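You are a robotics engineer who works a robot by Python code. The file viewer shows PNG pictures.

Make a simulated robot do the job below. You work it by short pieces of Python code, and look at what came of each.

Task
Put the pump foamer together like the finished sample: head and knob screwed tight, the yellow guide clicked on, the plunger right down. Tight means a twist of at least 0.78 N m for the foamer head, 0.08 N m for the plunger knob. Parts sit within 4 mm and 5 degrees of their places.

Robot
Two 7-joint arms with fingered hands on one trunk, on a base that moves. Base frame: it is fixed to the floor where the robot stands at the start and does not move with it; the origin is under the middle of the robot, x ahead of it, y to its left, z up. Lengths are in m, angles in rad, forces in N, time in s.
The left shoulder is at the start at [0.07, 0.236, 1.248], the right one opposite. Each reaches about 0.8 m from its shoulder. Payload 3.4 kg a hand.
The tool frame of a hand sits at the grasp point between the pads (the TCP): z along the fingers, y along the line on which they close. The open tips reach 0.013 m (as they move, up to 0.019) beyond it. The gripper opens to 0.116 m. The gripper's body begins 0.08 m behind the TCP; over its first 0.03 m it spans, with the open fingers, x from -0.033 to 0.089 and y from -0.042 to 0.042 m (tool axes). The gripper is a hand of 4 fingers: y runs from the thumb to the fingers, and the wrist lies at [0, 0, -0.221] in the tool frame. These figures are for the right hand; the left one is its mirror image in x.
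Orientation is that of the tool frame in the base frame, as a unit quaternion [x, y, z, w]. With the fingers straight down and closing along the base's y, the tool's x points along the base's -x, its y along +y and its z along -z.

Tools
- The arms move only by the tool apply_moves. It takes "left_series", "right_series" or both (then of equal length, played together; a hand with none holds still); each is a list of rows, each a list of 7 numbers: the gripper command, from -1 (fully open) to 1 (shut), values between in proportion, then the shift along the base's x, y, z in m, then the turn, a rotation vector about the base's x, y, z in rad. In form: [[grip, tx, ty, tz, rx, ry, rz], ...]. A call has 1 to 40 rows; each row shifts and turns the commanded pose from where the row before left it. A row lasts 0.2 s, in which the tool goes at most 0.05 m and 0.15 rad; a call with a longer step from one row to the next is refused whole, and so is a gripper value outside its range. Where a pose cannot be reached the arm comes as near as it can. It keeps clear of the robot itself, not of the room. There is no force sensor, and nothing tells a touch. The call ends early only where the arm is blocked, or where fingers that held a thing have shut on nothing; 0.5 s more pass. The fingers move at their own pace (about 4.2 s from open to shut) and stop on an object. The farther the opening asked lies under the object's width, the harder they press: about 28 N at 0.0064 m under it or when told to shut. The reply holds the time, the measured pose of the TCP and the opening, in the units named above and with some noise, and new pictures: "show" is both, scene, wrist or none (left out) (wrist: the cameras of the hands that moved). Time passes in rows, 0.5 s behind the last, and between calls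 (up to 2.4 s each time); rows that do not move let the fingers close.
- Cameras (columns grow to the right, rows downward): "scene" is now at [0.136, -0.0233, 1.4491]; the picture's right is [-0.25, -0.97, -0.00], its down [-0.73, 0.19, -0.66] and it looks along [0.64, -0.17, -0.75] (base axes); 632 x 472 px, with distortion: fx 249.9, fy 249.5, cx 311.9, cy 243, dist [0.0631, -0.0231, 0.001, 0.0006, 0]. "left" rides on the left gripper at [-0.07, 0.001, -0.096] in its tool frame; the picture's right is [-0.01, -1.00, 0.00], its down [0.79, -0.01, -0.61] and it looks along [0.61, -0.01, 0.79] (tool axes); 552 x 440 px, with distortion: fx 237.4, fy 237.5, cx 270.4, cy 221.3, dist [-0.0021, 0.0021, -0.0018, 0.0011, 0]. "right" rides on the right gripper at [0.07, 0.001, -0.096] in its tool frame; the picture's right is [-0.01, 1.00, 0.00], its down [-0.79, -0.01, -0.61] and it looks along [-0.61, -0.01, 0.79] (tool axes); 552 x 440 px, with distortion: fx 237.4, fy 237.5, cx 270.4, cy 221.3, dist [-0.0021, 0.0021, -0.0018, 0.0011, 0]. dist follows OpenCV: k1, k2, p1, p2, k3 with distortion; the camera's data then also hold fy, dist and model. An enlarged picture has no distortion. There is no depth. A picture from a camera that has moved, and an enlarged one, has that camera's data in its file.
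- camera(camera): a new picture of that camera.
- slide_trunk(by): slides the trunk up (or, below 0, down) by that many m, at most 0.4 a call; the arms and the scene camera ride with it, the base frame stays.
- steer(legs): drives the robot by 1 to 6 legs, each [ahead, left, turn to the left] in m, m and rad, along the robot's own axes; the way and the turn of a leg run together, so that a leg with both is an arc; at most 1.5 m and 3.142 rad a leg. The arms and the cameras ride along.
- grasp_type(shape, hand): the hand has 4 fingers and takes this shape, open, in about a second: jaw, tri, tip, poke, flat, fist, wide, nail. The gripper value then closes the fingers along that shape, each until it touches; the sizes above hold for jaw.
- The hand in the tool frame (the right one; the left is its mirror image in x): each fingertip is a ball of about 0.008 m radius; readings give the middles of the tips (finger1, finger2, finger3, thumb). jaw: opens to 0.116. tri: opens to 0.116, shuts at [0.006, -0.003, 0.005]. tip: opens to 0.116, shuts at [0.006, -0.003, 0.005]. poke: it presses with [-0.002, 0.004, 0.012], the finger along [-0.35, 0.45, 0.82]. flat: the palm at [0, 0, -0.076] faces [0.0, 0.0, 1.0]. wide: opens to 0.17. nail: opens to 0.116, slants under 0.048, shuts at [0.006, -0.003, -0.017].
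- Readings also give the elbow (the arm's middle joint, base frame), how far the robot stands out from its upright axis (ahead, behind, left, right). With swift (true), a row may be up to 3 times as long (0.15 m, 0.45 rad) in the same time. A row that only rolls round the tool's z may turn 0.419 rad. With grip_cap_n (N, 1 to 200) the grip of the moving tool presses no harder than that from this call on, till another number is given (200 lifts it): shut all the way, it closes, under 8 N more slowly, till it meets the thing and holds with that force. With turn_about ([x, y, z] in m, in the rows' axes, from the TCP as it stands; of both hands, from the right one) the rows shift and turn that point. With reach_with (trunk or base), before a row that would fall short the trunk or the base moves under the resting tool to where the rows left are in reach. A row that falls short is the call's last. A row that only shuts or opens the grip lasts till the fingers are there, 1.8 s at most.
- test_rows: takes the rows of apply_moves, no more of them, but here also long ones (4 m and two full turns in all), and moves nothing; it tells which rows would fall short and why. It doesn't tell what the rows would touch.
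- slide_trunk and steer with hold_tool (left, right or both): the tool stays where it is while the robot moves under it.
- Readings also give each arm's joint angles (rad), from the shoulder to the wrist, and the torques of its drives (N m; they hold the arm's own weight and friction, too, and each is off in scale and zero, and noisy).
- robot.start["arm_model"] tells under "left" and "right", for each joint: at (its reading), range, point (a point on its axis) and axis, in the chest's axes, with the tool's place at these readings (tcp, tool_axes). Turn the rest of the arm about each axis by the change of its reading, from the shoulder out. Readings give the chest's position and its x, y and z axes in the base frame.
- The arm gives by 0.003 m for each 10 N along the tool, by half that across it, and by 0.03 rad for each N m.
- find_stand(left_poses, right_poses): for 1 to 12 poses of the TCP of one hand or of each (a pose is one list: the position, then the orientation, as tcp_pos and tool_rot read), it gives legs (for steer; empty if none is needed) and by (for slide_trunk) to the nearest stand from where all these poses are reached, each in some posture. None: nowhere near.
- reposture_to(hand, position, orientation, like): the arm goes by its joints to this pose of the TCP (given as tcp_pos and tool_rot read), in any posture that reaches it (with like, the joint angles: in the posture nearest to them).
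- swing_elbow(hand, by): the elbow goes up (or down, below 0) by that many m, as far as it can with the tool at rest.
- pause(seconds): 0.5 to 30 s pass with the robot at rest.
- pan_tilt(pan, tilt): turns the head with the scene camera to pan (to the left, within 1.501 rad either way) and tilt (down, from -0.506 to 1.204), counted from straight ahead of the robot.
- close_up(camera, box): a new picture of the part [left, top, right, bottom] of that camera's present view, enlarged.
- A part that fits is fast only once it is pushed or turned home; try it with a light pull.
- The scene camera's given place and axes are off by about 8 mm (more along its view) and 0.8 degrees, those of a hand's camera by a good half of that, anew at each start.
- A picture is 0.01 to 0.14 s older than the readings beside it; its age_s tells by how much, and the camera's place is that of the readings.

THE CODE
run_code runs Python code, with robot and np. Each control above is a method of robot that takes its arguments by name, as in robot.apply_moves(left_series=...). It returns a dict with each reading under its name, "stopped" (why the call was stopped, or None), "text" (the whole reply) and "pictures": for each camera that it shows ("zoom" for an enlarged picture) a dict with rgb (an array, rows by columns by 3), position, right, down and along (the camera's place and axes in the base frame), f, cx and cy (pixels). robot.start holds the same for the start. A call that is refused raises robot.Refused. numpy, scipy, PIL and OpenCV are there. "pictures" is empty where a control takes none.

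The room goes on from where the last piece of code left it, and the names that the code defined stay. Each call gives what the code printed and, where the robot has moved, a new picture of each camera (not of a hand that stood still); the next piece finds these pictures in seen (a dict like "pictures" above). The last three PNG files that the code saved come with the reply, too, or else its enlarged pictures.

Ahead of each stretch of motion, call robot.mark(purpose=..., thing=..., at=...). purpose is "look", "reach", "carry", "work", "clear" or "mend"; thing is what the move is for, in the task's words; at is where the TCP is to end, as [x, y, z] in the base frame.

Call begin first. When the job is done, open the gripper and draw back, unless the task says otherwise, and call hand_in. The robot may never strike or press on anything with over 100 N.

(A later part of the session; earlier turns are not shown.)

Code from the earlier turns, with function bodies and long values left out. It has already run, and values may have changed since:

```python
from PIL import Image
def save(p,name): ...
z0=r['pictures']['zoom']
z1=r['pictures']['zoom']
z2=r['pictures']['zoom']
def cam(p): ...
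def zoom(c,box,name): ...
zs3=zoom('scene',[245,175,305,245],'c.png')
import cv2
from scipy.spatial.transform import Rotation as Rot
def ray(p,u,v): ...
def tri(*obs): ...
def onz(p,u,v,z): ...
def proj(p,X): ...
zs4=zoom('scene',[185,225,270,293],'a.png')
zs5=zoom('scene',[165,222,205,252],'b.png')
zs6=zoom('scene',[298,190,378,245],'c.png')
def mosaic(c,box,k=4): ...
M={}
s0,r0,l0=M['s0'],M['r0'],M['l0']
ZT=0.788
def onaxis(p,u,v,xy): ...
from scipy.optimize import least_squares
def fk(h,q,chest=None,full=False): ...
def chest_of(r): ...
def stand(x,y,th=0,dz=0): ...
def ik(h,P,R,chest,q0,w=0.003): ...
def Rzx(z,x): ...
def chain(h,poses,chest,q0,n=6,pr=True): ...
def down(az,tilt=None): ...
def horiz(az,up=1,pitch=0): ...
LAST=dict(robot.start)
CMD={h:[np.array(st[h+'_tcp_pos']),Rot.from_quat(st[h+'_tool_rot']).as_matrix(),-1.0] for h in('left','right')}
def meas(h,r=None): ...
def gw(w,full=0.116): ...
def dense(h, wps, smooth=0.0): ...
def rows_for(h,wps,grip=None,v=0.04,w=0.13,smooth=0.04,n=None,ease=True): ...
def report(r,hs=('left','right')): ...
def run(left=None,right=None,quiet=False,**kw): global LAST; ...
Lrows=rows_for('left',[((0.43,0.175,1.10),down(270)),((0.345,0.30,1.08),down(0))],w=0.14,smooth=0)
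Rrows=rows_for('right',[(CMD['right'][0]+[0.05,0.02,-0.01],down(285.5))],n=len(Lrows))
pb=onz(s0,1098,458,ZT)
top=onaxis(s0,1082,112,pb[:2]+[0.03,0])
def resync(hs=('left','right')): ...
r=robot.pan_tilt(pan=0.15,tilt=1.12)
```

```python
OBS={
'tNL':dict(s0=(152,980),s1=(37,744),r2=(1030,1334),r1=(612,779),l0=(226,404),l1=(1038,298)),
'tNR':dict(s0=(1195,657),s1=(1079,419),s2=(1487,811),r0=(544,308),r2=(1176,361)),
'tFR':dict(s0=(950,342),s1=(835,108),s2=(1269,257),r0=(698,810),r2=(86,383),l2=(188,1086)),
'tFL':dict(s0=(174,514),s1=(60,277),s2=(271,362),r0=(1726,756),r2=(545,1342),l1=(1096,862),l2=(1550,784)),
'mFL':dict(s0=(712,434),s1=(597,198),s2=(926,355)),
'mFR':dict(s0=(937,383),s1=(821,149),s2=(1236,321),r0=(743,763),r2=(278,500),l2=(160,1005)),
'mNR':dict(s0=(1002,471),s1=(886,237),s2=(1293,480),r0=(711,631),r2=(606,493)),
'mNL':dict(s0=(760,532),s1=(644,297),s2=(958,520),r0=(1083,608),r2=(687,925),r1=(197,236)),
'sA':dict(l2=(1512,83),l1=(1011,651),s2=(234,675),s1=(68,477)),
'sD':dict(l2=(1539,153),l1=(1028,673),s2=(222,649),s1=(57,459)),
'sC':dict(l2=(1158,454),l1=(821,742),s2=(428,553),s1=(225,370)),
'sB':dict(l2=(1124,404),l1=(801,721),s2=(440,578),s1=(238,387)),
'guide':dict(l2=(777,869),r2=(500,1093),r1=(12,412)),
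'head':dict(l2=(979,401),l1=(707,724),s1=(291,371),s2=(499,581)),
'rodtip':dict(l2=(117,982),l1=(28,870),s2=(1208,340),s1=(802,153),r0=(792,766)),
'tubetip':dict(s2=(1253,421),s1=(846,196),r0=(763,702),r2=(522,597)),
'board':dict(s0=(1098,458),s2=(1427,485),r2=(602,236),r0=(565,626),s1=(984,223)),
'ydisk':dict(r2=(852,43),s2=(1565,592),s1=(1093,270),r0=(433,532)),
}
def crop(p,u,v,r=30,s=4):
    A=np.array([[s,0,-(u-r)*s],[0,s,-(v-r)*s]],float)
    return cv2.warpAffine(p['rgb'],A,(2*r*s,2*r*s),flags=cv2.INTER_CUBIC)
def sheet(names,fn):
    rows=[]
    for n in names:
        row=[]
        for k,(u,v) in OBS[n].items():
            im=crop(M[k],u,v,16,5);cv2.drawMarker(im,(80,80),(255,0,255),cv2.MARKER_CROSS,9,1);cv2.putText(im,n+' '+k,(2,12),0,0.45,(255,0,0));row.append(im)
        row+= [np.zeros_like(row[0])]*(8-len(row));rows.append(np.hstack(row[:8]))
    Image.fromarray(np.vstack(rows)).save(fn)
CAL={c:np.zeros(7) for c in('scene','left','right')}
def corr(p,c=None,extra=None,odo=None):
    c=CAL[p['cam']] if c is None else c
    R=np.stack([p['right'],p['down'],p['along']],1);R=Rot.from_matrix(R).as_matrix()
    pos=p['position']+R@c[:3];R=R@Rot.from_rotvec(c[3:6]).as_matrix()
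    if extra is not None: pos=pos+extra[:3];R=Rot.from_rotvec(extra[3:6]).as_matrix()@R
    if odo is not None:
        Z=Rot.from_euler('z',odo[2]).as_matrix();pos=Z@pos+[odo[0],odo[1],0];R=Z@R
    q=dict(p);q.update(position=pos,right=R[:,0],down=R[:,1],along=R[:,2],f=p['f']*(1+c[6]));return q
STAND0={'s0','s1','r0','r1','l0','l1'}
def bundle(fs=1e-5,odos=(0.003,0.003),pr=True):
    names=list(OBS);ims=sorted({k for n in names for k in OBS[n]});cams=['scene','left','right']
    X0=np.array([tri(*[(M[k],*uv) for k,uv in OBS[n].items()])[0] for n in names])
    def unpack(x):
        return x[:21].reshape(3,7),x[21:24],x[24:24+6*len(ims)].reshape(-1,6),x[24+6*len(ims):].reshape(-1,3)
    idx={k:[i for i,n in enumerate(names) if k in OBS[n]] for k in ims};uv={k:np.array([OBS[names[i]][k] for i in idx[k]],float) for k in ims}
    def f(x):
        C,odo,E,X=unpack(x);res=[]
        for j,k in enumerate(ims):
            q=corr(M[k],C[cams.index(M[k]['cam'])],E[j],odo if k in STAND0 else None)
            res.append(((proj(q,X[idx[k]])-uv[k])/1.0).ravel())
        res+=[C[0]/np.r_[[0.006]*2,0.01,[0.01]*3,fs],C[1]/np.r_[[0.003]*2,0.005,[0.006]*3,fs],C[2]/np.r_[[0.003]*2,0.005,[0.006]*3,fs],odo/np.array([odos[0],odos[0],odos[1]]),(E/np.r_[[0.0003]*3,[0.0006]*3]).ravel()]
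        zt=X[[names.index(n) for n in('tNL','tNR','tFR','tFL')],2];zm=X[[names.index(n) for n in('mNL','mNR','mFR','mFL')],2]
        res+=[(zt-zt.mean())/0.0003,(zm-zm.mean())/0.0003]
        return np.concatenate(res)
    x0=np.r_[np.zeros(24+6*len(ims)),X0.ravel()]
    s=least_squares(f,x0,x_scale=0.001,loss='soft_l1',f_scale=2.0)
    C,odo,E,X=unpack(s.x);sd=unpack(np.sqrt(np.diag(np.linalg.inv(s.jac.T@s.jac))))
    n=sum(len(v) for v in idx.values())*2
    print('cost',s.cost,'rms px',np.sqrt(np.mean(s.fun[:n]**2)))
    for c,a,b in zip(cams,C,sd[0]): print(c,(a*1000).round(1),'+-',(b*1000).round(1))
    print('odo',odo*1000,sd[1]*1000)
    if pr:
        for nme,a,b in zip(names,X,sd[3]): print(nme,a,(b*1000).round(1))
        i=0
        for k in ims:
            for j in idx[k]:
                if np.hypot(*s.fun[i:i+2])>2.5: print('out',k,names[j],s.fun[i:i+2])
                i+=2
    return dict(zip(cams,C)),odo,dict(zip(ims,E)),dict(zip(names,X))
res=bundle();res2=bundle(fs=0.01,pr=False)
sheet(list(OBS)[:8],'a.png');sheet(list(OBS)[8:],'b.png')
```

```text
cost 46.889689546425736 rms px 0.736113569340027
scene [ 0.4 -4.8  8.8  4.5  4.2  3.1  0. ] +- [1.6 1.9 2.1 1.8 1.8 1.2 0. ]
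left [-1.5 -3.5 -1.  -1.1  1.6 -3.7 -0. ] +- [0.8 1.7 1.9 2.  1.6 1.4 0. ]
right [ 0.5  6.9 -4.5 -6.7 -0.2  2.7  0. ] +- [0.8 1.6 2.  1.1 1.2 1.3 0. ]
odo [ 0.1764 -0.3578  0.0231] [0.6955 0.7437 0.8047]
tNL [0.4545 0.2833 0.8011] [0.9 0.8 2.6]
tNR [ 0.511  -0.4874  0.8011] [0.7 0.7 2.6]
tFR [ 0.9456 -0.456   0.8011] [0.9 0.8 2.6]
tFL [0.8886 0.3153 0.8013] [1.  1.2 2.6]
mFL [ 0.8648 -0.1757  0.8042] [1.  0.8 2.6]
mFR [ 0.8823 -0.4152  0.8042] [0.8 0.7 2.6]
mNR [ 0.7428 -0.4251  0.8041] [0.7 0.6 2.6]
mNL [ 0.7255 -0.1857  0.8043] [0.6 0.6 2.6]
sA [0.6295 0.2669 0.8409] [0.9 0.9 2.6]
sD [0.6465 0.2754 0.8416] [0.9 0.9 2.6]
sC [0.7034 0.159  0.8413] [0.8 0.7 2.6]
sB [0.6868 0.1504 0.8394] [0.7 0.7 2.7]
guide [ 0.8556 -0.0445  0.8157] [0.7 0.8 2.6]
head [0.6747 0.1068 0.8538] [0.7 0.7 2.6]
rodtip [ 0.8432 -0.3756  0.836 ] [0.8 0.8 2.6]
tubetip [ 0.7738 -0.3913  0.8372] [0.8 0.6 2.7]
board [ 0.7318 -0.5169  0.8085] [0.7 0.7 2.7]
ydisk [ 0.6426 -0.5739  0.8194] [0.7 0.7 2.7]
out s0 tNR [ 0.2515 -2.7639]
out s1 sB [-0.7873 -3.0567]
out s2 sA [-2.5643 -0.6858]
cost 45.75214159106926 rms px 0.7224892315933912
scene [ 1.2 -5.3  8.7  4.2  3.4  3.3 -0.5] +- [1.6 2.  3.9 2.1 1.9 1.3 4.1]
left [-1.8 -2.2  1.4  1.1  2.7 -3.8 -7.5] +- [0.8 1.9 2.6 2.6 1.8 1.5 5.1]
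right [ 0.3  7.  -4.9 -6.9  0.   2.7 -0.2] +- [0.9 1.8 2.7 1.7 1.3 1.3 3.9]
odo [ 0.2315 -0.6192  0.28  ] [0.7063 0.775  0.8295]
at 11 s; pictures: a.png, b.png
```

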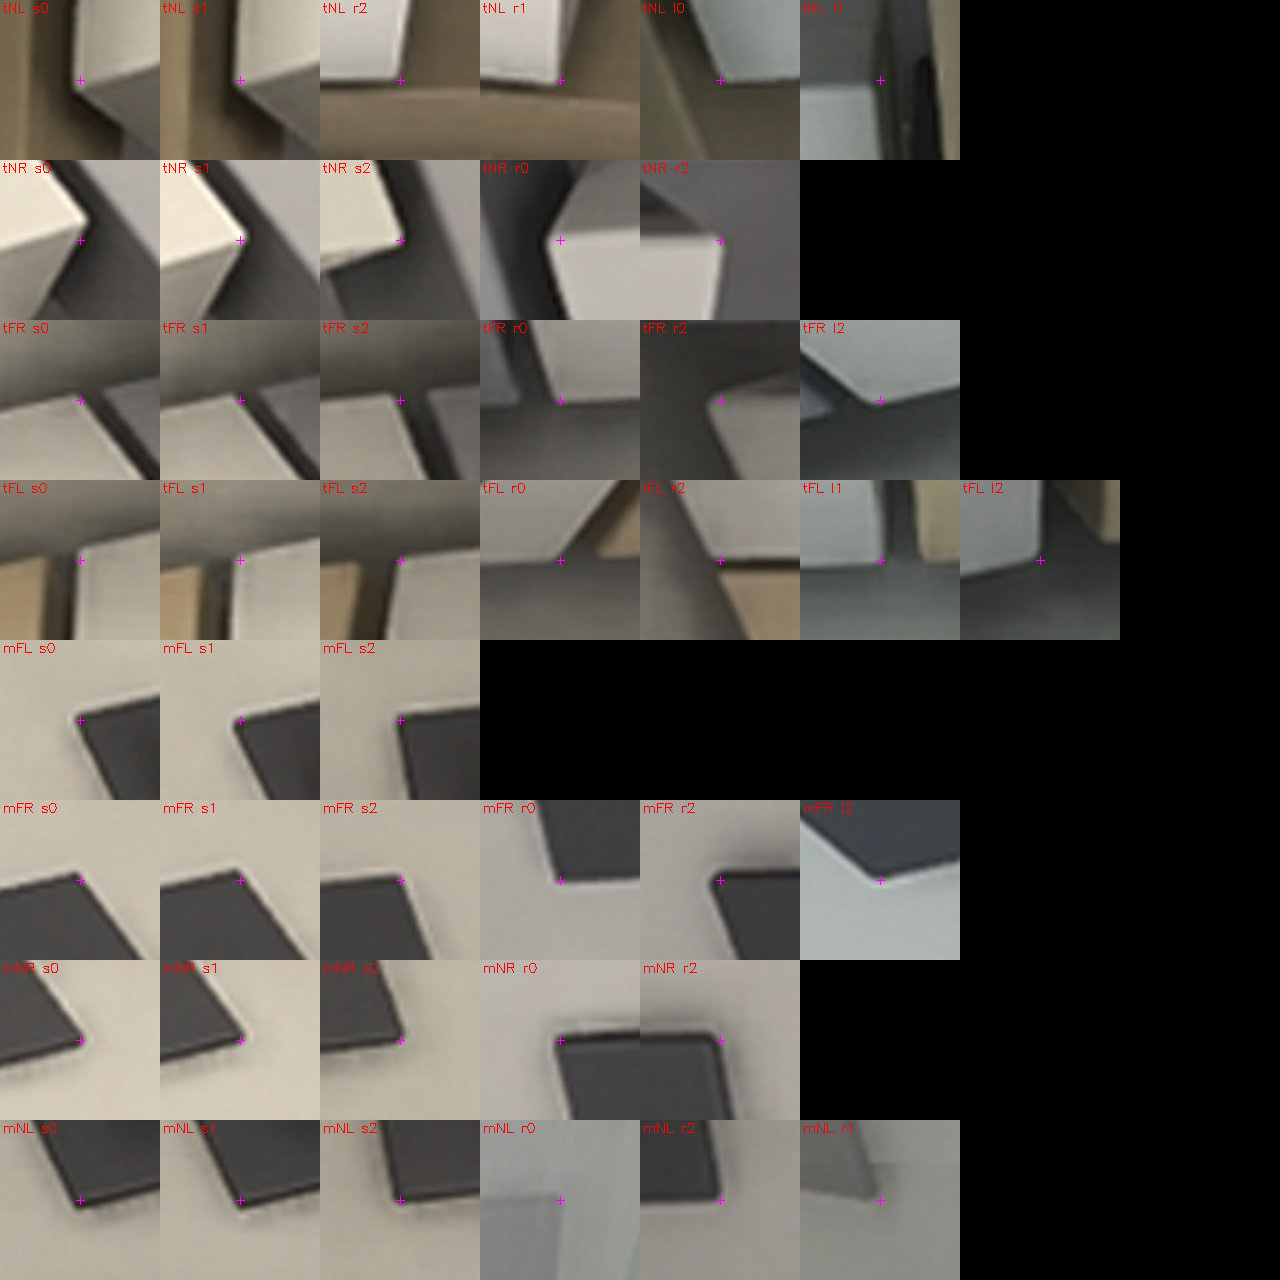

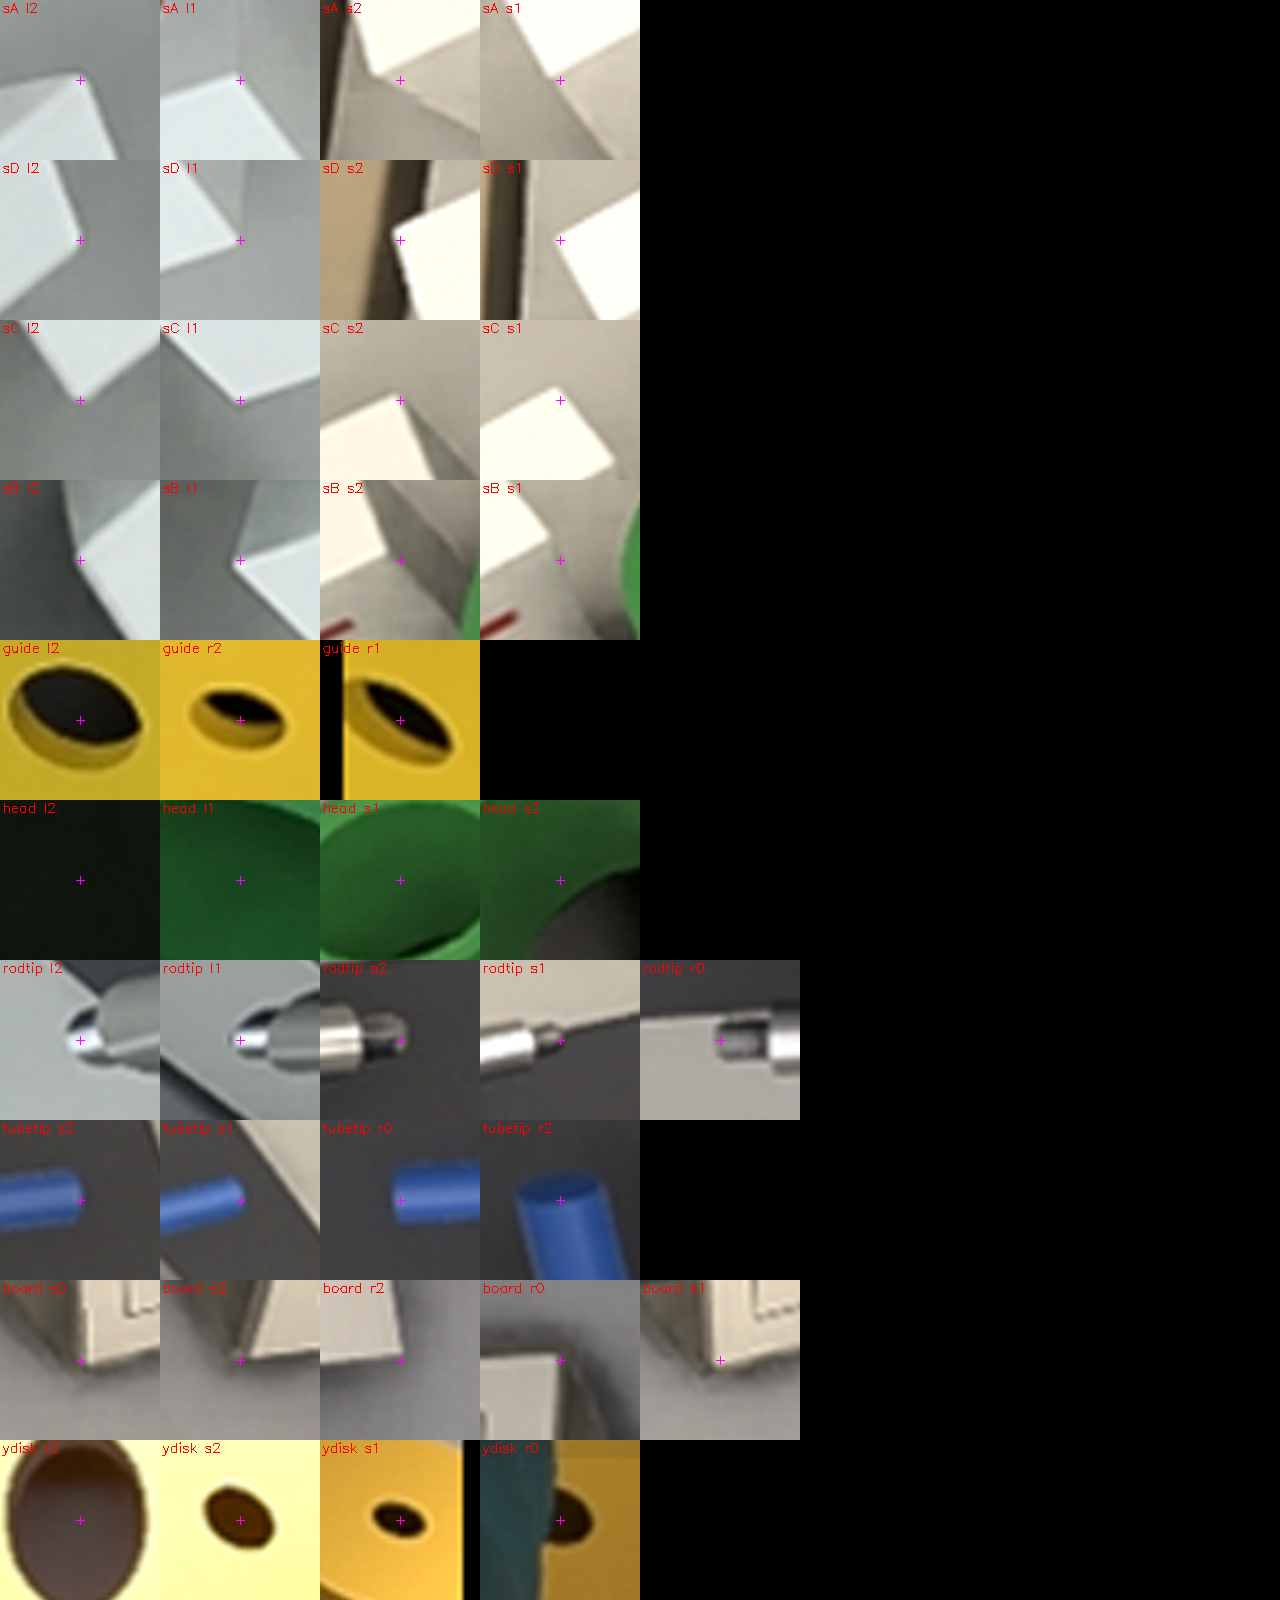

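```python
def adj(n,**kw):
    for k,(a,b) in kw.items(): OBS[n][k]=(OBS[n][k][0]+a/5,OBS[n][k][1]+b/5)
adj('tNL',s0=(-5,6),s1=(-4,2),r2=(1,-2),r1=(-1,0),l0=(1,2),l1=(-5,4))
adj('tNR',s0=(8,-20),s1=(8,-3),s2=(4,1),r0=(-13,4),r2=(3,-3))
adj('tFR',s0=(-1,-7),s1=(-2,-5),s2=(-5,-7),r0=(-2,2),r2=(-13,1),l2=(-3,5))
adj('tFL',s0=(0,-8),s1=(-3,-6),s2=(-2,-2),r0=(-3,-1),r2=(-3,-1),l1=(4,1),l2=(0,-2))
adj('mFL',s0=(-4,-3),s1=(-7,0),s2=(-3,-4))
adj('mFR',s0=(-1,-7),s1=(0,-9),s2=(2,-5),r0=(-2,1),r2=(-9,-3),l2=(-2,0))
adj('mNR',s0=(4,-4),s1=(4,-5),s2=(4,-4),r0=(-4,2),r2=(-2,-1))
adj('mNL',s0=(-3,2),s1=(0,1),s2=(-2,-1),r0=(1,-4),r2=(1,0),r1=(-1,1))
adj('sA',l2=(3,-6),l1=(-3,-7),s2=(-26,-5),s1=(-6,-2))
adj('sD',l2=(4,3),l1=(1,1),s2=(-7,-9),s1=(-3,-2))
adj('sC',l2=(0,4),l1=(0,3),s2=(-2,-7),s1=(-3,-14))
adj('sB',l2=(-2,0),l1=(-7,3),s2=(-12,-8),s1=(-10,-23))
adj('guide',l2=(-3,-2),r2=(-2,0),r1=(-3,2))
adj('rodtip',l2=(2,-3),l1=(4,-2),s2=(0,-7),s1=(0,-4),r0=(-2,0))
adj('tubetip',s2=(-6,-5),s1=(-4,-3),r0=(-4,-5),r2=(0,-9))
adj('board',s0=(7,2),s2=(10,-4),r2=(3,-6),r0=(1,-7),s1=(-4,1))
adj('ydisk',r2=(-3,0),s2=(0,-2),s1=(-1,0));del OBS['ydisk']['r0']
res=bundle(odos=(0.0003,0.0003));CAL.update(res[0])
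RD={'s0':robot.start,'r0':robot.start,'l0':robot.start,'s2':dict(LAST),'r2':dict(LAST),'l2':dict(LAST)}
def tips(r,h):
    P,R=meas(h,r);return P+np.array(r[h+'_fingertips'])@R.T
def draw_sphere(im,p,X,rad,col=(255,0,255),s=1,off=(0,0)):
    dv=X-p['position'];dv/=np.linalg.norm(dv);a=np.cross(dv,p['right']);a/=np.linalg.norm(a);b=np.cross(dv,a)
    t=np.linspace(0,2*np.pi,40)[:,None];uv=(proj(p,X+rad*(a*np.cos(t)+b*np.sin(t)))-off)*s
    cv2.polylines(im,[(uv*16).astype(np.int32)],True,col,1,cv2.LINE_AA,4)
cells=[]
for k,h,r_,s_ in [('s0','left',40,4),('s0','right',40,4),('s2','left',40,4),('r2','right',160,1),('l2','left',160,1)]:
    p=corr(M[k]);row=[]
    for X in tips(RD[k],h):
        u,v=proj(p,X)[0];im=crop(p,u,v,r_,s_);draw_sphere(im,p,X,0.008,s=s_,off=(u-r_,v-r_));row.append(im)
    cells.append(np.hstack(row))
Image.fromarray(np.vstack(cells)).save('a.png')
```

```text
cost 16.916507361068966 rms px 0.3499197299882152
scene [ 0.7 -3.5 10.   5.5  4.1  3.7 -0. ] +- [1.5 1.6 1.9 1.7 1.7 1.1 0. ]
left [-1.7 -3.4 -1.2 -1.6  2.  -3.2 -0. ] +- [0.8 1.5 1.8 2.  1.5 1.3 0. ]
right [ 0.7  6.6 -4.5 -7.6 -0.1  3.   0. ] +- [0.7 1.5 1.9 1.1 1.1 1.2 0. ]
odo [-0.0382  0.0156 -0.0897] [0.2765 0.2626 0.2706]
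tNL [0.4541 0.2832 0.8016] [0.6 0.6 2.2]
tNR [ 0.5107 -0.4876  0.8016] [0.6 0.6 2.2]
tFR [ 0.9458 -0.4558  0.8016] [0.9 0.7 2.3]
tFL [0.8887 0.3152 0.8017] [0.9 0.9 2.2]
mFL [ 0.8645 -0.175   0.8043] [1.  0.8 2.3]
mFR [ 0.8824 -0.4153  0.8043] [0.7 0.7 2.3]
mNR [ 0.7425 -0.4252  0.8043] [0.7 0.6 2.3]
mNL [ 0.7249 -0.1853  0.8043] [0.6 0.6 2.3]
sA [0.6294 0.2672 0.8411] [0.7 0.7 2.2]
sD [0.6469 0.2757 0.8415] [0.7 0.7 2.2]
sC [0.7039 0.1589 0.8415] [0.6 0.6 2.3]
sB [0.6866 0.1503 0.8411] [0.6 0.6 2.3]
guide [ 0.8552 -0.0444  0.816 ] [0.7 0.7 2.3]
head [0.6749 0.1066 0.8531] [0.6 0.6 2.3]
rodtip [ 0.8433 -0.3755  0.8357] [0.8 0.8 2.3]
tubetip [ 0.7741 -0.3912  0.8358] [0.7 0.6 2.3]
board [ 0.7314 -0.517   0.8076] [0.7 0.7 2.3]
ydisk [ 0.6424 -0.5738  0.8183] [0.7 0.7 2.4]
at 11 s; pictures: a.png
```

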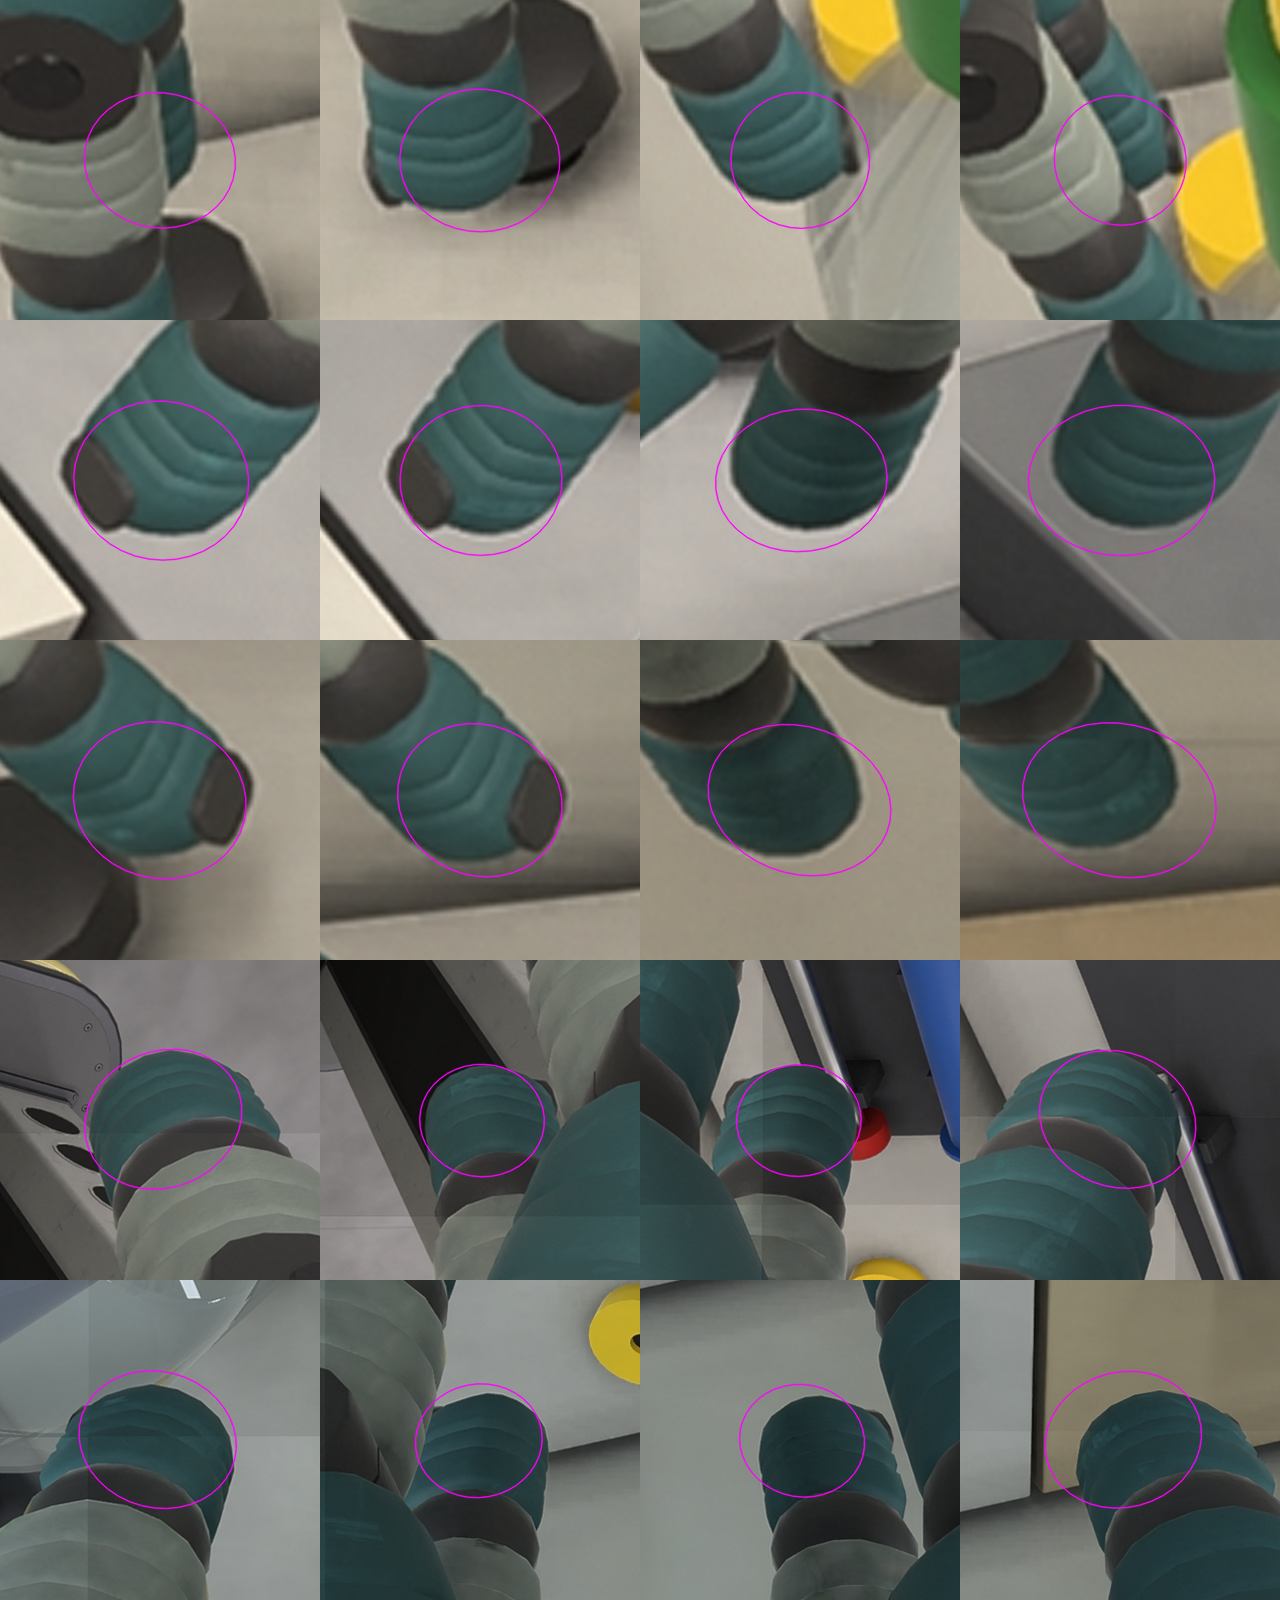

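```python
SIL=[]
raw={('s0','left',40,4):{1:[(100,207),(130,212),(170,202),(200,175)],2:[(100,188),(140,202),(175,193)]},
('s0','right',40,4):{0:[(170,214),(210,205)],1:[(170,214),(210,205)],2:[(91,140),(105,180),(140,203),(175,209),(215,195)],3:[(93,140),(110,180),(150,203),(190,205),(230,190)]},
('s2','left',40,4):{0:[(110,207),(145,216),(180,210)],1:[(110,211),(145,220),(180,215)],2:[(110,207),(150,215),(195,195),(220,155)],3:[(90,198),(135,207),(185,185),(215,140)]},
('r2','right',160,1):{0:[(90,175),(100,130),(130,103)],1:[(107,160),(120,125),(165,105)],2:[(160,104),(200,116),(219,150)],3:[(185,103),(215,145),(218,175)]},
('l2','left',160,1):{0:[(195,117),(225,145),(234,175)],1:[(168,113),(210,128),(227,165)],2:[(119,170),(135,130),(175,115)],3:[(118,175),(130,145),(160,119)]}}
for (k,h,r_,s_),dd in raw.items():
    p=corr(M[k]);T=tips(RD[k],h)
    for i,pts in dd.items():
        u,v=proj(p,T[i])[0]
        for a,b in pts: SIL.append((k,T[i],u-r_+a/s_,v-r_+b/s_))
def bundle(pr=True,px=0.5):
    names=list(OBS);ims=sorted({k for n in names for k in OBS[n]});cams=['scene','left','right']
    X0=np.array([tri(*[(corr(M[k]),*uv) for k,uv in OBS[n].items()])[0] for n in names])
    def unpack(x): return x[:21].reshape(3,7),x[21],x[22:22+6*len(ims)].reshape(-1,6),x[22+6*len(ims):].reshape(-1,3)
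    idx={k:[i for i,n in enumerate(names) if k in OBS[n]] for k in ims};uv={k:np.array([OBS[names[i]][k] for i in idx[k]],float) for k in ims}
    def f(x):
        C,dr,E,X=unpack(x);res=[];Q={}
        for j,k in enumerate(ims):
            q=Q[k]=corr(M[k],C[cams.index(M[k]['cam'])],E[j])
            res.append(((proj(q,X[idx[k]])-uv[k])/px).ravel())
        s=[]
        for k,T,u,v in SIL:
            o,dv=ray(Q[k],u,v);w=T-o;s.append((np.sqrt(w@w-(w@dv)**2)-0.008-dr)/0.0005)
        res.append(np.array(s));res.append([dr/0.0005])
        res+=[C[0]/np.r_[[0.006]*2,0.01,[0.01]*3,1e-5],C[1]/np.r_[[0.004]*2,0.005,[0.006]*3,1e-5],C[2]/np.r_[[0.004]*2,0.005,[0.006]*3,1e-5],(E/np.r_[[0.0002]*3,[0.0004]*3]).ravel()]
        zt=X[[names.index(n) for n in('tNL','tNR','tFR','tFL')],2];zm=X[[names.index(n) for n in('mNL','mNR','mFR','mFL')],2]
        res+=[(zt-zt.mean())/0.0002,(zm-zm.mean())/0.0002]
        return np.concatenate(res)
    x0=np.r_[np.concatenate([CAL[c] for c in cams]),np.zeros(1+6*len(ims)),X0.ravel()]
    s=least_squares(f,x0,x_scale=0.001,loss='soft_l1',f_scale=2.0)
    C,dr,E,X=unpack(s.x);sd=unpack(np.sqrt(np.diag(np.linalg.inv(s.jac.T@s.jac))))
    n=sum(len(v) for v in idx.values())*2
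    print('cost',s.cost,'rms px',px*np.sqrt(np.mean(s.fun[:n]**2)),'sil rms mm',0.5*np.sqrt(np.mean(s.fun[n:n+len(SIL)]**2)),'dr',dr)
    for c,a,b in zip(cams,C,sd[0]): print(c,(a*1000).round(1),'+-',(b*1000).round(1))
    if pr:
        for nme,a,b in zip(names,X,sd[3]): print(nme,a,(b*1000).round(1))
    i=0
    for k in ims:
        for j in idx[k]:
            if np.hypot(*s.fun[i:i+2])>3: print('out',k,names[j],px*s.fun[i:i+2])
            i+=2
    return dict(zip(cams,C)),dr,dict(zip(ims,E)),dict(zip(names,X))
res=bundle();CAL.update(res[0]);PTS=res[3]
Z={}
Z['neck_s']=mosaic('scene',[350,235,410,280],6);Z['neck_r']=mosaic('right',[262,255,310,295],6)
Z['mat_s']=mosaic('scene',[325,185,420,245],6)
save(Z['neck_s'],'a.png');save(Z['neck_r'],'b.png');save(Z['mat_s'],'c.png')
```

```text
cost 90.87776010491665 rms px 0.37277828229735077 sil rms mm 0.5744438651675726 dr -0.0005396925990264131
scene [ 1.6 -1.  12.9  7.2  3.6  4.5 -0. ] +- [0.5 0.4 0.4 0.6 0.7 0.4 0. ]
left [-3.1 -5.   0.7 -3.   3.1 -2.1 -0. ] +- [0.3 0.4 0.5 0.9 0.7 0.6 0. ]
right [ 1.2  6.5 -2.7 -6.2 -0.6  4.1  0. ] +- [0.3 0.4 0.5 0.5 0.5 0.6 0. ]
tNL [0.4544 0.2821 0.8001] [0.2 0.3 0.6]
tNR [ 0.5104 -0.4869  0.8002] [0.3 0.3 0.6]
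tFR [ 0.945  -0.4556  0.8002] [0.4 0.3 0.6]
tFL [0.8885 0.3138 0.8003] [0.4 0.4 0.6]
mFL [ 0.8639 -0.1755  0.803 ] [0.5 0.3 0.6]
mFR [ 0.8817 -0.415   0.8029] [0.4 0.3 0.6]
mNR [ 0.7419 -0.4249  0.8029] [0.3 0.3 0.6]
mNL [ 0.7244 -0.1855  0.803 ] [0.3 0.2 0.6]
sA [0.6295 0.2659 0.8394] [0.3 0.3 0.6]
sD [0.6469 0.2744 0.8398] [0.3 0.3 0.6]
sC [0.7038 0.1577 0.8399] [0.3 0.2 0.6]
sB [0.6866 0.1492 0.8395] [0.3 0.2 0.6]
guide [ 0.8546 -0.0451  0.8148] [0.4 0.3 0.6]
head [0.6748 0.1055 0.8515] [0.3 0.2 0.7]
rodtip [ 0.8426 -0.3755  0.8341] [0.4 0.4 0.6]
tubetip [ 0.7734 -0.391   0.8346] [0.3 0.3 0.6]
board [ 0.7308 -0.5165  0.8061] [0.3 0.3 0.6]
ydisk [ 0.6419 -0.5732  0.8165] [0.3 0.3 0.7]
at 11 s; pictures: a.png, b.png, c.png
```

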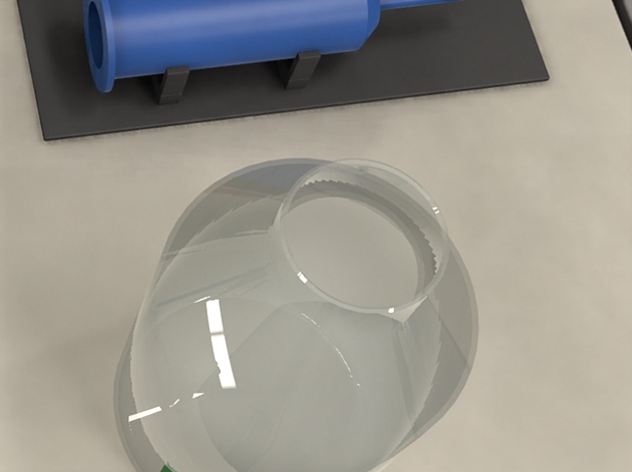

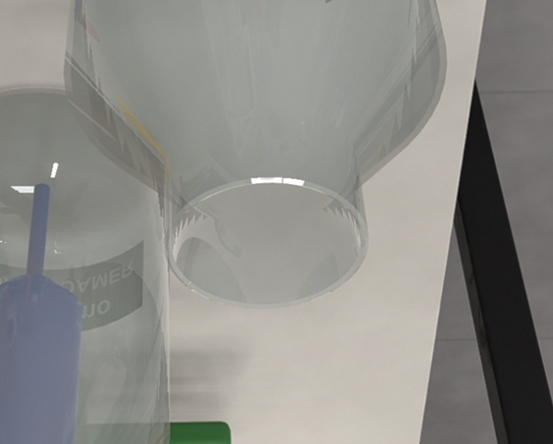

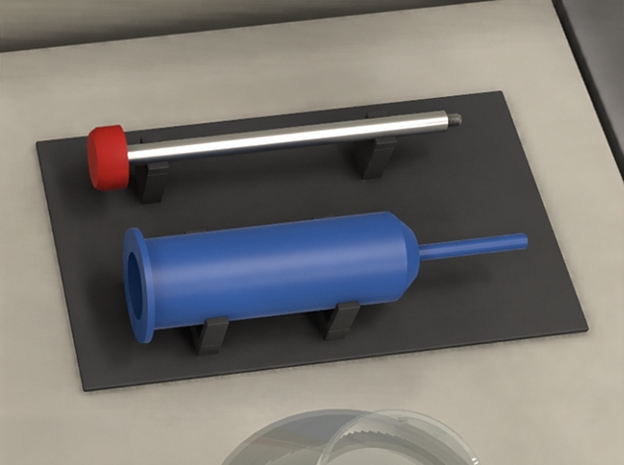

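```python
ZT=0.800
for z_ in (z0,z1,z2,zs3,zs4,zs5,zs6): z_['cam']='scene'
def circ(C,a,r,n=72):
    a=np.array(a,float);a/=np.linalg.norm(a);b=np.cross(a,[0.3,0.5,0.81]);b/=np.linalg.norm(b);c=np.cross(a,b)
    t=np.linspace(0,2*np.pi,n)[:,None];return np.array(C)+r*(b*np.cos(t)+c*np.sin(t))
def cres(p,C,a,r,pts):
    uv=proj(p,circ(C,a,r,240));out=[]
    for q in pts:
        dd=np.linalg.norm(uv-q,axis=1);i=int(np.clip(dd.argmin(),1,len(uv)-2));t=uv[i+1]-uv[i-1];t/=np.linalg.norm(t)
        w=np.array(q)-uv[i];out.append(t[0]*w[1]-t[1]*w[0])
    return np.array(out)
def fitc(obs,x0,fix={}):
    def f(x): return np.concatenate([cres(corr(p),x[:3],[0,0,1],x[3],pts) for p,pts in obs]+[[ (x[i]-v)*1e5 for i,v in fix.items()]])
    s=least_squares(f,x0,x_scale=0.001,diff_step=1e-4);return s.x,np.sqrt(np.mean(s.fun**2))
def overlay(p,items,fn=None,s=1,box=None):
    q=corr(p);im=p['rgb'].copy();off=np.zeros(2)
    if box is not None: im=im[box[1]:box[3],box[0]:box[2]].copy();off=np.array(box[:2])
    if s!=1: im=cv2.warpAffine(im,np.array([[s,0,0],[0,s,0]],float),(int(im.shape[1]*s),int(im.shape[0]*s)),flags=cv2.INTER_CUBIC)
    for O,a,prof in items:
        a=np.array(a,float);a/=np.linalg.norm(a)
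        for t,r in prof:
            uv=(proj(q,circ(np.array(O)+a*t,a,r))-off)*s;cv2.polylines(im,[(np.clip(uv,-1e4,1e4)*16).astype(np.int32)],False,(255,0,255),1,cv2.LINE_AA,4)
    if fn: Image.fromarray(im).save(fn)
    return im
neck=fitc([(Z['neck_s'],[(276,225),(300,281),(391,313),(447,255),(438,208),(355,159),(305,176)]),
 (Z['neck_r'],[(168,245),(200,199),(270,178),(340,198),(368,240),(335,289),(265,308),(200,292)]),
 (M['r1'],[(98,240),(140,192),(143,320),(230,357),(283,300),(255,248),(195,204)]),(zs6,[(349,218),(400,173),(504,230),(453,278)])],[0.595,-0.255,0.99,0.026]);print('neck',neck)
print('head top body',fitc([(M['l2'],[(877,385),(1086,385),(990,503),(975,271),(905,465),(1060,470)]),(zs4,[(218,228),(371,205),(280,276),(310,158)]),(M['s2'],[(454,598),(560,585),(500,638)])],[0.675,0.105,0.84,0.034]))
print('collar outer',fitc([(M['l2'],[(914,398),(1044,402),(975,328),(983,472)]),(zs4,[(241,203),(335,195),(283,235),(294,163)]),(M['s2'],[(467,586),(532,577),(497,612),(503,551)])],[0.675,0.105,0.85,0.02]))
print('bore',fitc([(M['l2'],[(927,398),(1031,404),(976,344),(982,459)]),(zs4,[(251,202),(326,195),(285,227),(292,170)])],[0.675,0.105,0.85,0.016]))
print('guide top',fitc([(M['l2'],[(722,860),(831,873),(785,911),(768,823)]),(M['r2'],[(461,1088),(540,1098),(508,1118),(493,1067)])],[0.855,-0.045,0.815,0.025]))
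sg=fitc([(zs3,[(251,170),(382,163),(318,208),(350,130)]),(M['s2'],[(697,430),(809,428),(753,477)]),(M['r1'],[(100,750),(15,672),(112,740)])],[0.66,-0.065,1.02,0.025]);print('sample guide top',sg)
print('sample head top',fitc([(zs3,[(236,205),(405,190),(320,254),(270,244),(385,231)]),(M['s2'],[(686,455),(827,445),(757,513)])],[0.66,-0.065,1.01,0.034]))
print('sample knob top',fitc([(zs3,[(243,62),(361,60),(310,91),(295,31)]),(M['s2'],[(689,375),(794,368),(742,328),(745,416)])],[0.66,-0.065,1.07,0.022]))
print('knob top',fitc([(M['l2'],[(1326,703),(1441,703),(1383,757),(1375,660)]),(M['s2'],[(316,413),(380,405),(343,436),(352,390)]),(M['s1'],[(111,293),(164,288),(135,309),(140,274)]),(M['l1'],[(940,840),(1008,840),(974,861)])],[0.80,0.23,0.83,0.022]))
ub=PTS['mNL']-PTS['mNR'];ub[2]=0;ub/=np.linalg.norm(ub);print(ub,np.degrees(np.arctan2(-ub[1],-ub[0])))
pm=corr(Z['mat_s'])
for n,uv in dict(flange_c=(135,285),piston_end=(95,160),piston_top=(120,157),rodshoulder=(444,121),cone_end=(410,252),cone_start=(390,256)).items(): print(n,onz(pm,*uv,0.8345))
```

```text
neck (array([ 0.593 , -0.2561,  0.9918,  0.0258]), np.float64(2.744191076514183))
head top body (array([0.6756, 0.1054, 0.839 , 0.0333]), np.float64(0.9130866809441375))
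collar outer (array([0.6757, 0.1056, 0.8506, 0.0201]), np.float64(0.4834118153496251))
bore (array([0.6759, 0.1055, 0.8505, 0.0161]), np.float64(0.364917584685553))
guide top (array([ 0.8549, -0.0449,  0.8141,  0.0253]), np.float64(0.5009680986626824))
sample guide top (array([ 0.6622, -0.0684,  1.0313,  0.0247]), np.float64(2.2529253494397126))
sample head top (array([ 0.6597, -0.0684,  1.0176,  0.0326]), np.float64(0.9685761424414738))
sample knob top (array([ 0.6594, -0.0686,  1.081 ,  0.021 ]), np.float64(2.3229914421701565))
knob top (array([0.8203, 0.2332, 0.827 , 0.0222]), np.float64(2.0483259616100002))
[-0.0729  0.9973  0.    ] -85.8188082849858
flange_c [ 0.7596 -0.2101  0.8345]
piston_end [ 0.8285 -0.199   0.8345]
piston_top [ 0.8295 -0.211   0.8345]
rodshoulder [ 0.841  -0.3677  0.8345]
cone_end [ 0.7694 -0.3372  0.8345]
cone_start [ 0.7678 -0.3277  0.8345]
at 11 s; pictures: none, as the robot has not moved
```

```python
def cres(p,C,a,r,pts):
    uv=proj(p,circ(C,a,r,361))[:-1];out=[];N=len(uv)
    for q in pts:
        i=int(np.linalg.norm(uv-q,axis=1).argmin());t=uv[(i+1)%N]-uv[i-1];t/=np.linalg.norm(t)
        w=np.array(q)-uv[i];out.append(t[0]*w[1]-t[1]*w[0])
    return np.array(out)
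BAR=[(0,0.0255),(0,0.016),(0.003,0.0255),(0.003,0.021),(0.117,0.021),(0.127,0.013),(0.127,0.0035),(0.1815,0.0035)]
ROD=[(0,0.012),(0.003,0.015),(0.014,0.015),(0.014,0.0045),(0.169,0.0045),(0.1765,0.003)]
Ob=np.array([0.7600,-0.2101,0.8345]);Or=np.array([0.8297,-0.199,0.8342])
it=[(Ob,-ub,BAR),(Or,-ub,ROD)]
overlay(Z['mat_s'],it,'a.png',2);overlay(M['r2'],it,'b.png',2,[330,560,720,990])
itn=[((0.593,-0.2561,0.8),(0,0,1),[(0.1918,0.0258),(0.003,0.055),(0.125,0.055)])]
a=overlay(Z['neck_s'],itn);b=overlay(Z['neck_r'],itn);c=overlay(M['r1'],itn,box=[0,0,632,440]);e=overlay(zs6,itn)
Image.fromarray(np.vstack([np.hstack([a[:440,:630],b[:440,:550]]),np.hstack([c[:440,:630],e[:440,80:630]])])).save('c.png')
for uv in[(205,319),(229,317),(339,303),(359,301)]: print([(round(z,3),((onz(pm,*uv,z)-Ob)@-ub).round(4),((onz(pm,*uv,z)-Ob)@np.cross(ub,[0,0,1])).round(4)) for z in(0.825,0.835)])
for uv in[(197,355),(218,354),(142,203),(160,202),(363,179),(381,178)]: print(((onz(pm,*uv,0.803)-Ob)@-ub).round(4),((onz(pm,*uv,0.803)-Ob)@np.cross(ub,[0,0,1])).round(4))
print('board top',tri((corr(s0),1082,112),(corr({**seen['scene'],'cam':'scene'}),492,107)))
```

```text
[(0.825, np.float64(0.0301), np.float64(-0.0168)), (0.835, np.float64(0.0274), np.float64(-0.0221))]
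[(0.825, np.float64(0.0411), np.float64(-0.0172)), (0.835, np.float64(0.0383), np.float64(-0.0225))]
[(0.825, np.float64(0.0923), np.float64(-0.0167)), (0.835, np.float64(0.0886), np.float64(-0.022))]
[(0.825, np.float64(0.1016), np.float64(-0.0169)), (0.835, np.float64(0.0977), np.float64(-0.0222))]
0.0283 -0.0234
0.0381 -0.0241
0.0189 0.0627
0.0277 0.0621
0.1295 0.0621
0.1384 0.0615
board top (array([ 0.8867, -0.5096,  1.0623]), [0.0007, 0.0007])
at 11 s; pictures: a.png, b.png, c.png
```

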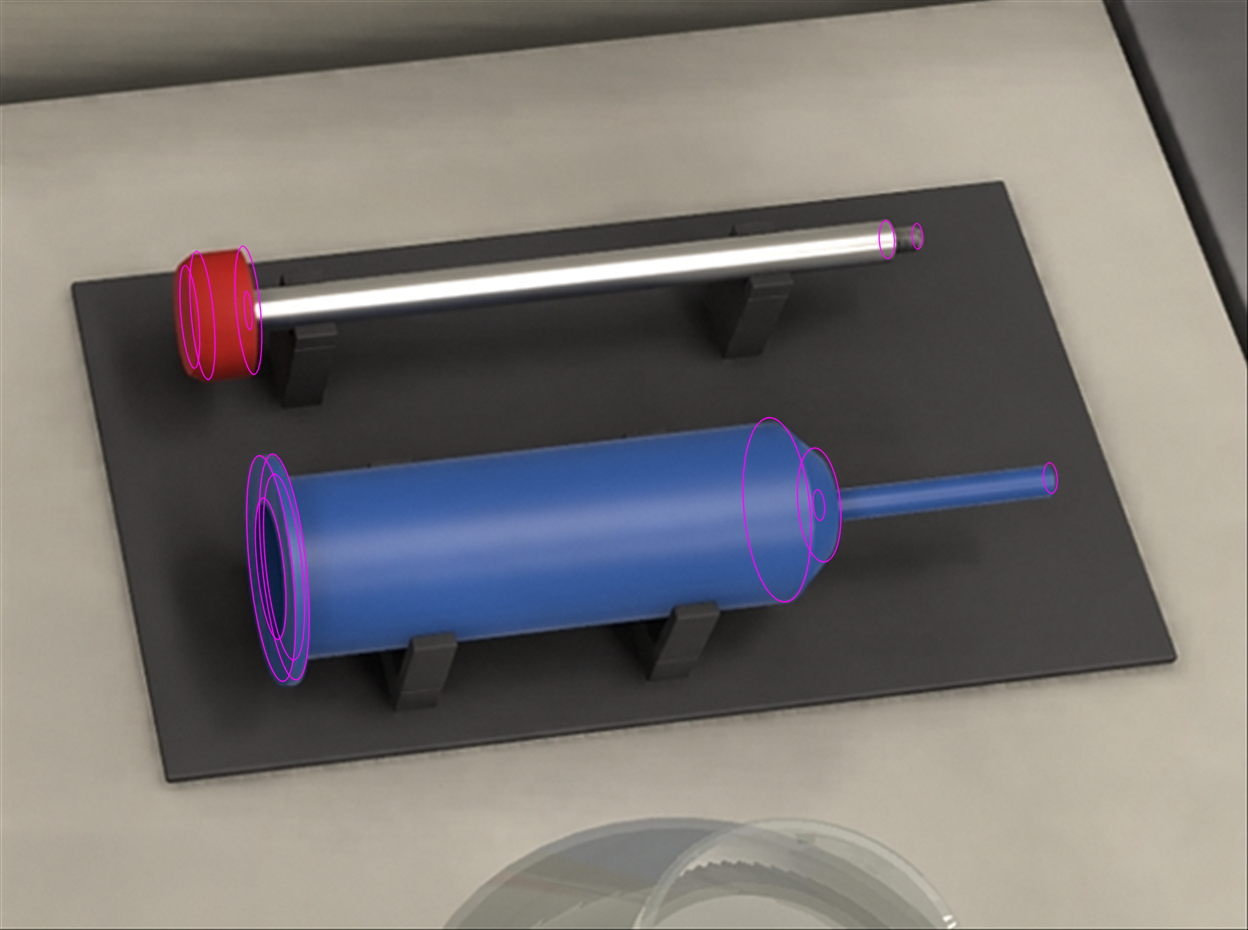

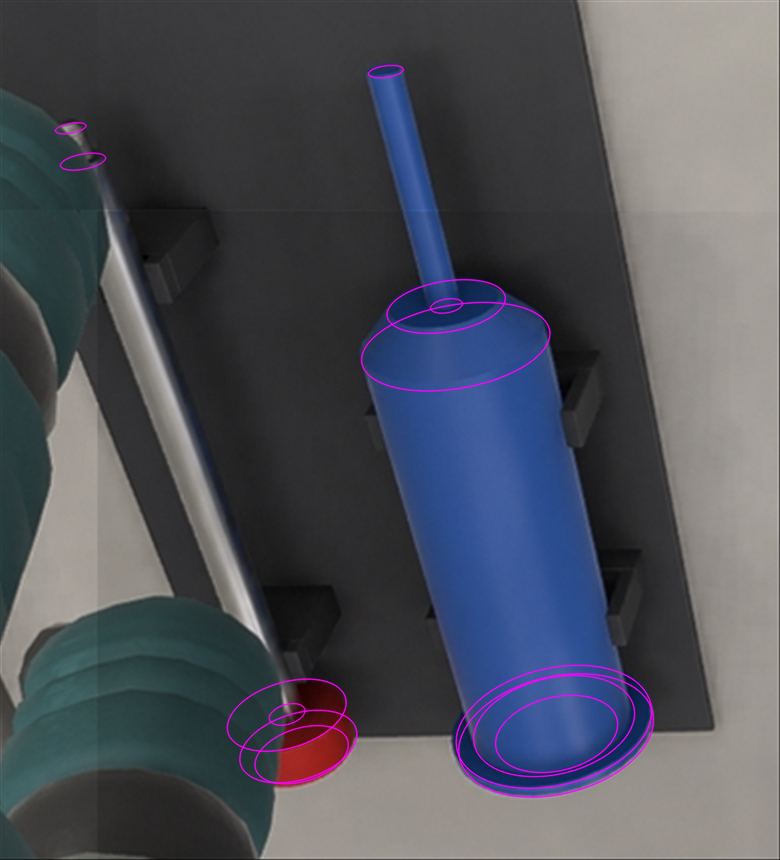

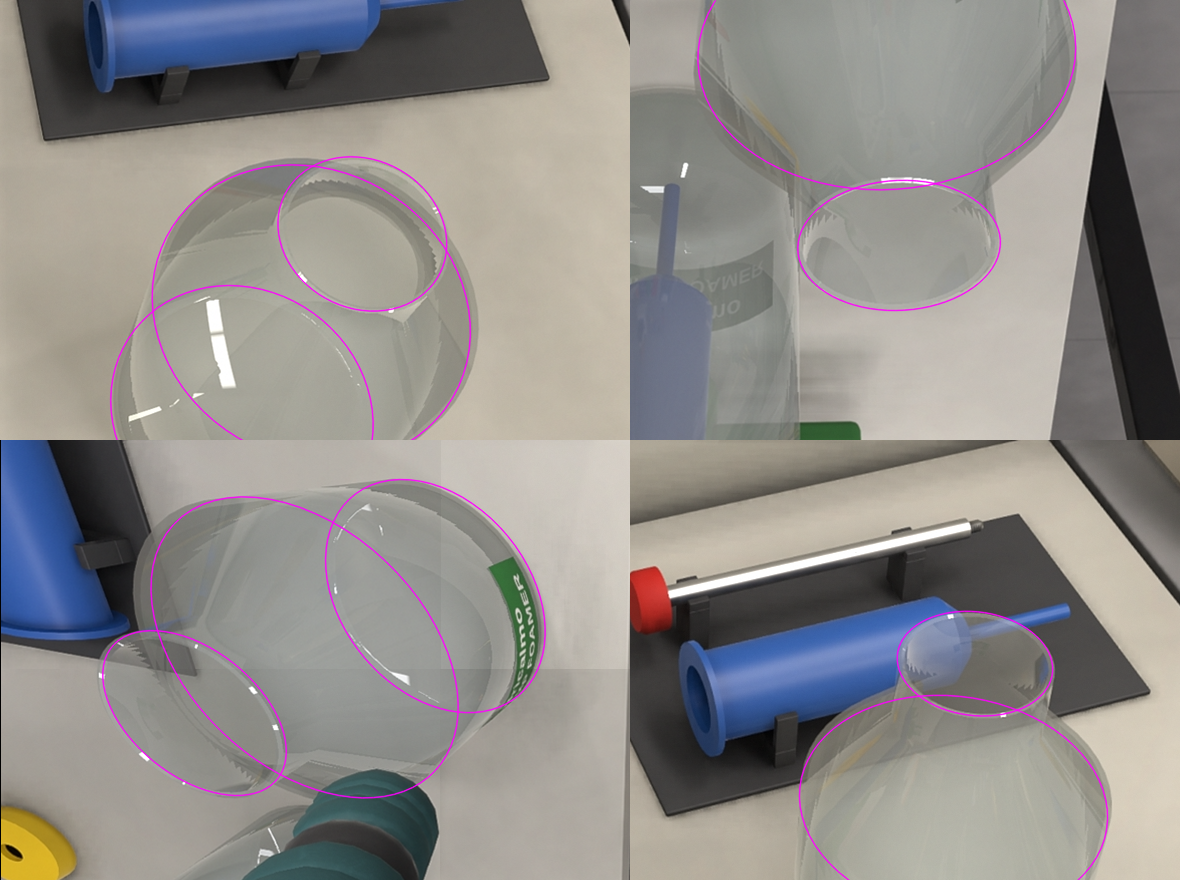

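```python
B=np.array([0.593,-0.2561])
Rg=Rzx([0,0,-1],-ub);Pg=Ob-ub*(-0.003)
rw=rows_for('right',[(Pg+[0,0,0.17],Rg),(Pg+[0,0,0.055],Rg)],grip=gw(0.058),smooth=0.08)
print(len(rw),robot.test_rows(right_series=rw)['text'])
robot.mark(purpose='reach',thing='blue pump barrel',at=list(map(float,Pg+[0,0,0.01])))
r=run(right=rw);print(r['right_fingertips'])
M['r3']=mosaic('right',[80,0,470,300],3);RD['r3']=dict(LAST)
overlay(M['r3'],it,'a.png')
```

```text
13 every row is in reach
right fingertips at the last pose, as now bent (base frame): [[0.696, -0.23, 0.883], [0.693, -0.193, 0.883], [0.825, -0.183, 0.883], [0.828, -0.221, 0.883]]
t 14.2 stopped None trunk [-0.755, 0.185]
right P [ 0.7605 -0.2054  0.8872] dP(mm) [ 0.7  1.7 -2.3] dR [ 0.      0.     -0.0036] w 0.0582 
   q [1.169, 0.265, -1.475, 1.393, -1.951, 1.487, 0.85] tau [13.49, -1.49, 3.52, 0.92, -0.13, 0.02, -0.06] elbow [0.5525, -0.4298, 1.1461]
[[0.0181, 0.0369, 0.0053], [-0.0194, 0.0369, 0.0049], [-0.0194, -0.0368, 0.0051], [0.0193, -0.0368, 0.0048]]
at 14 s; pictures: scene, right, a.png
```

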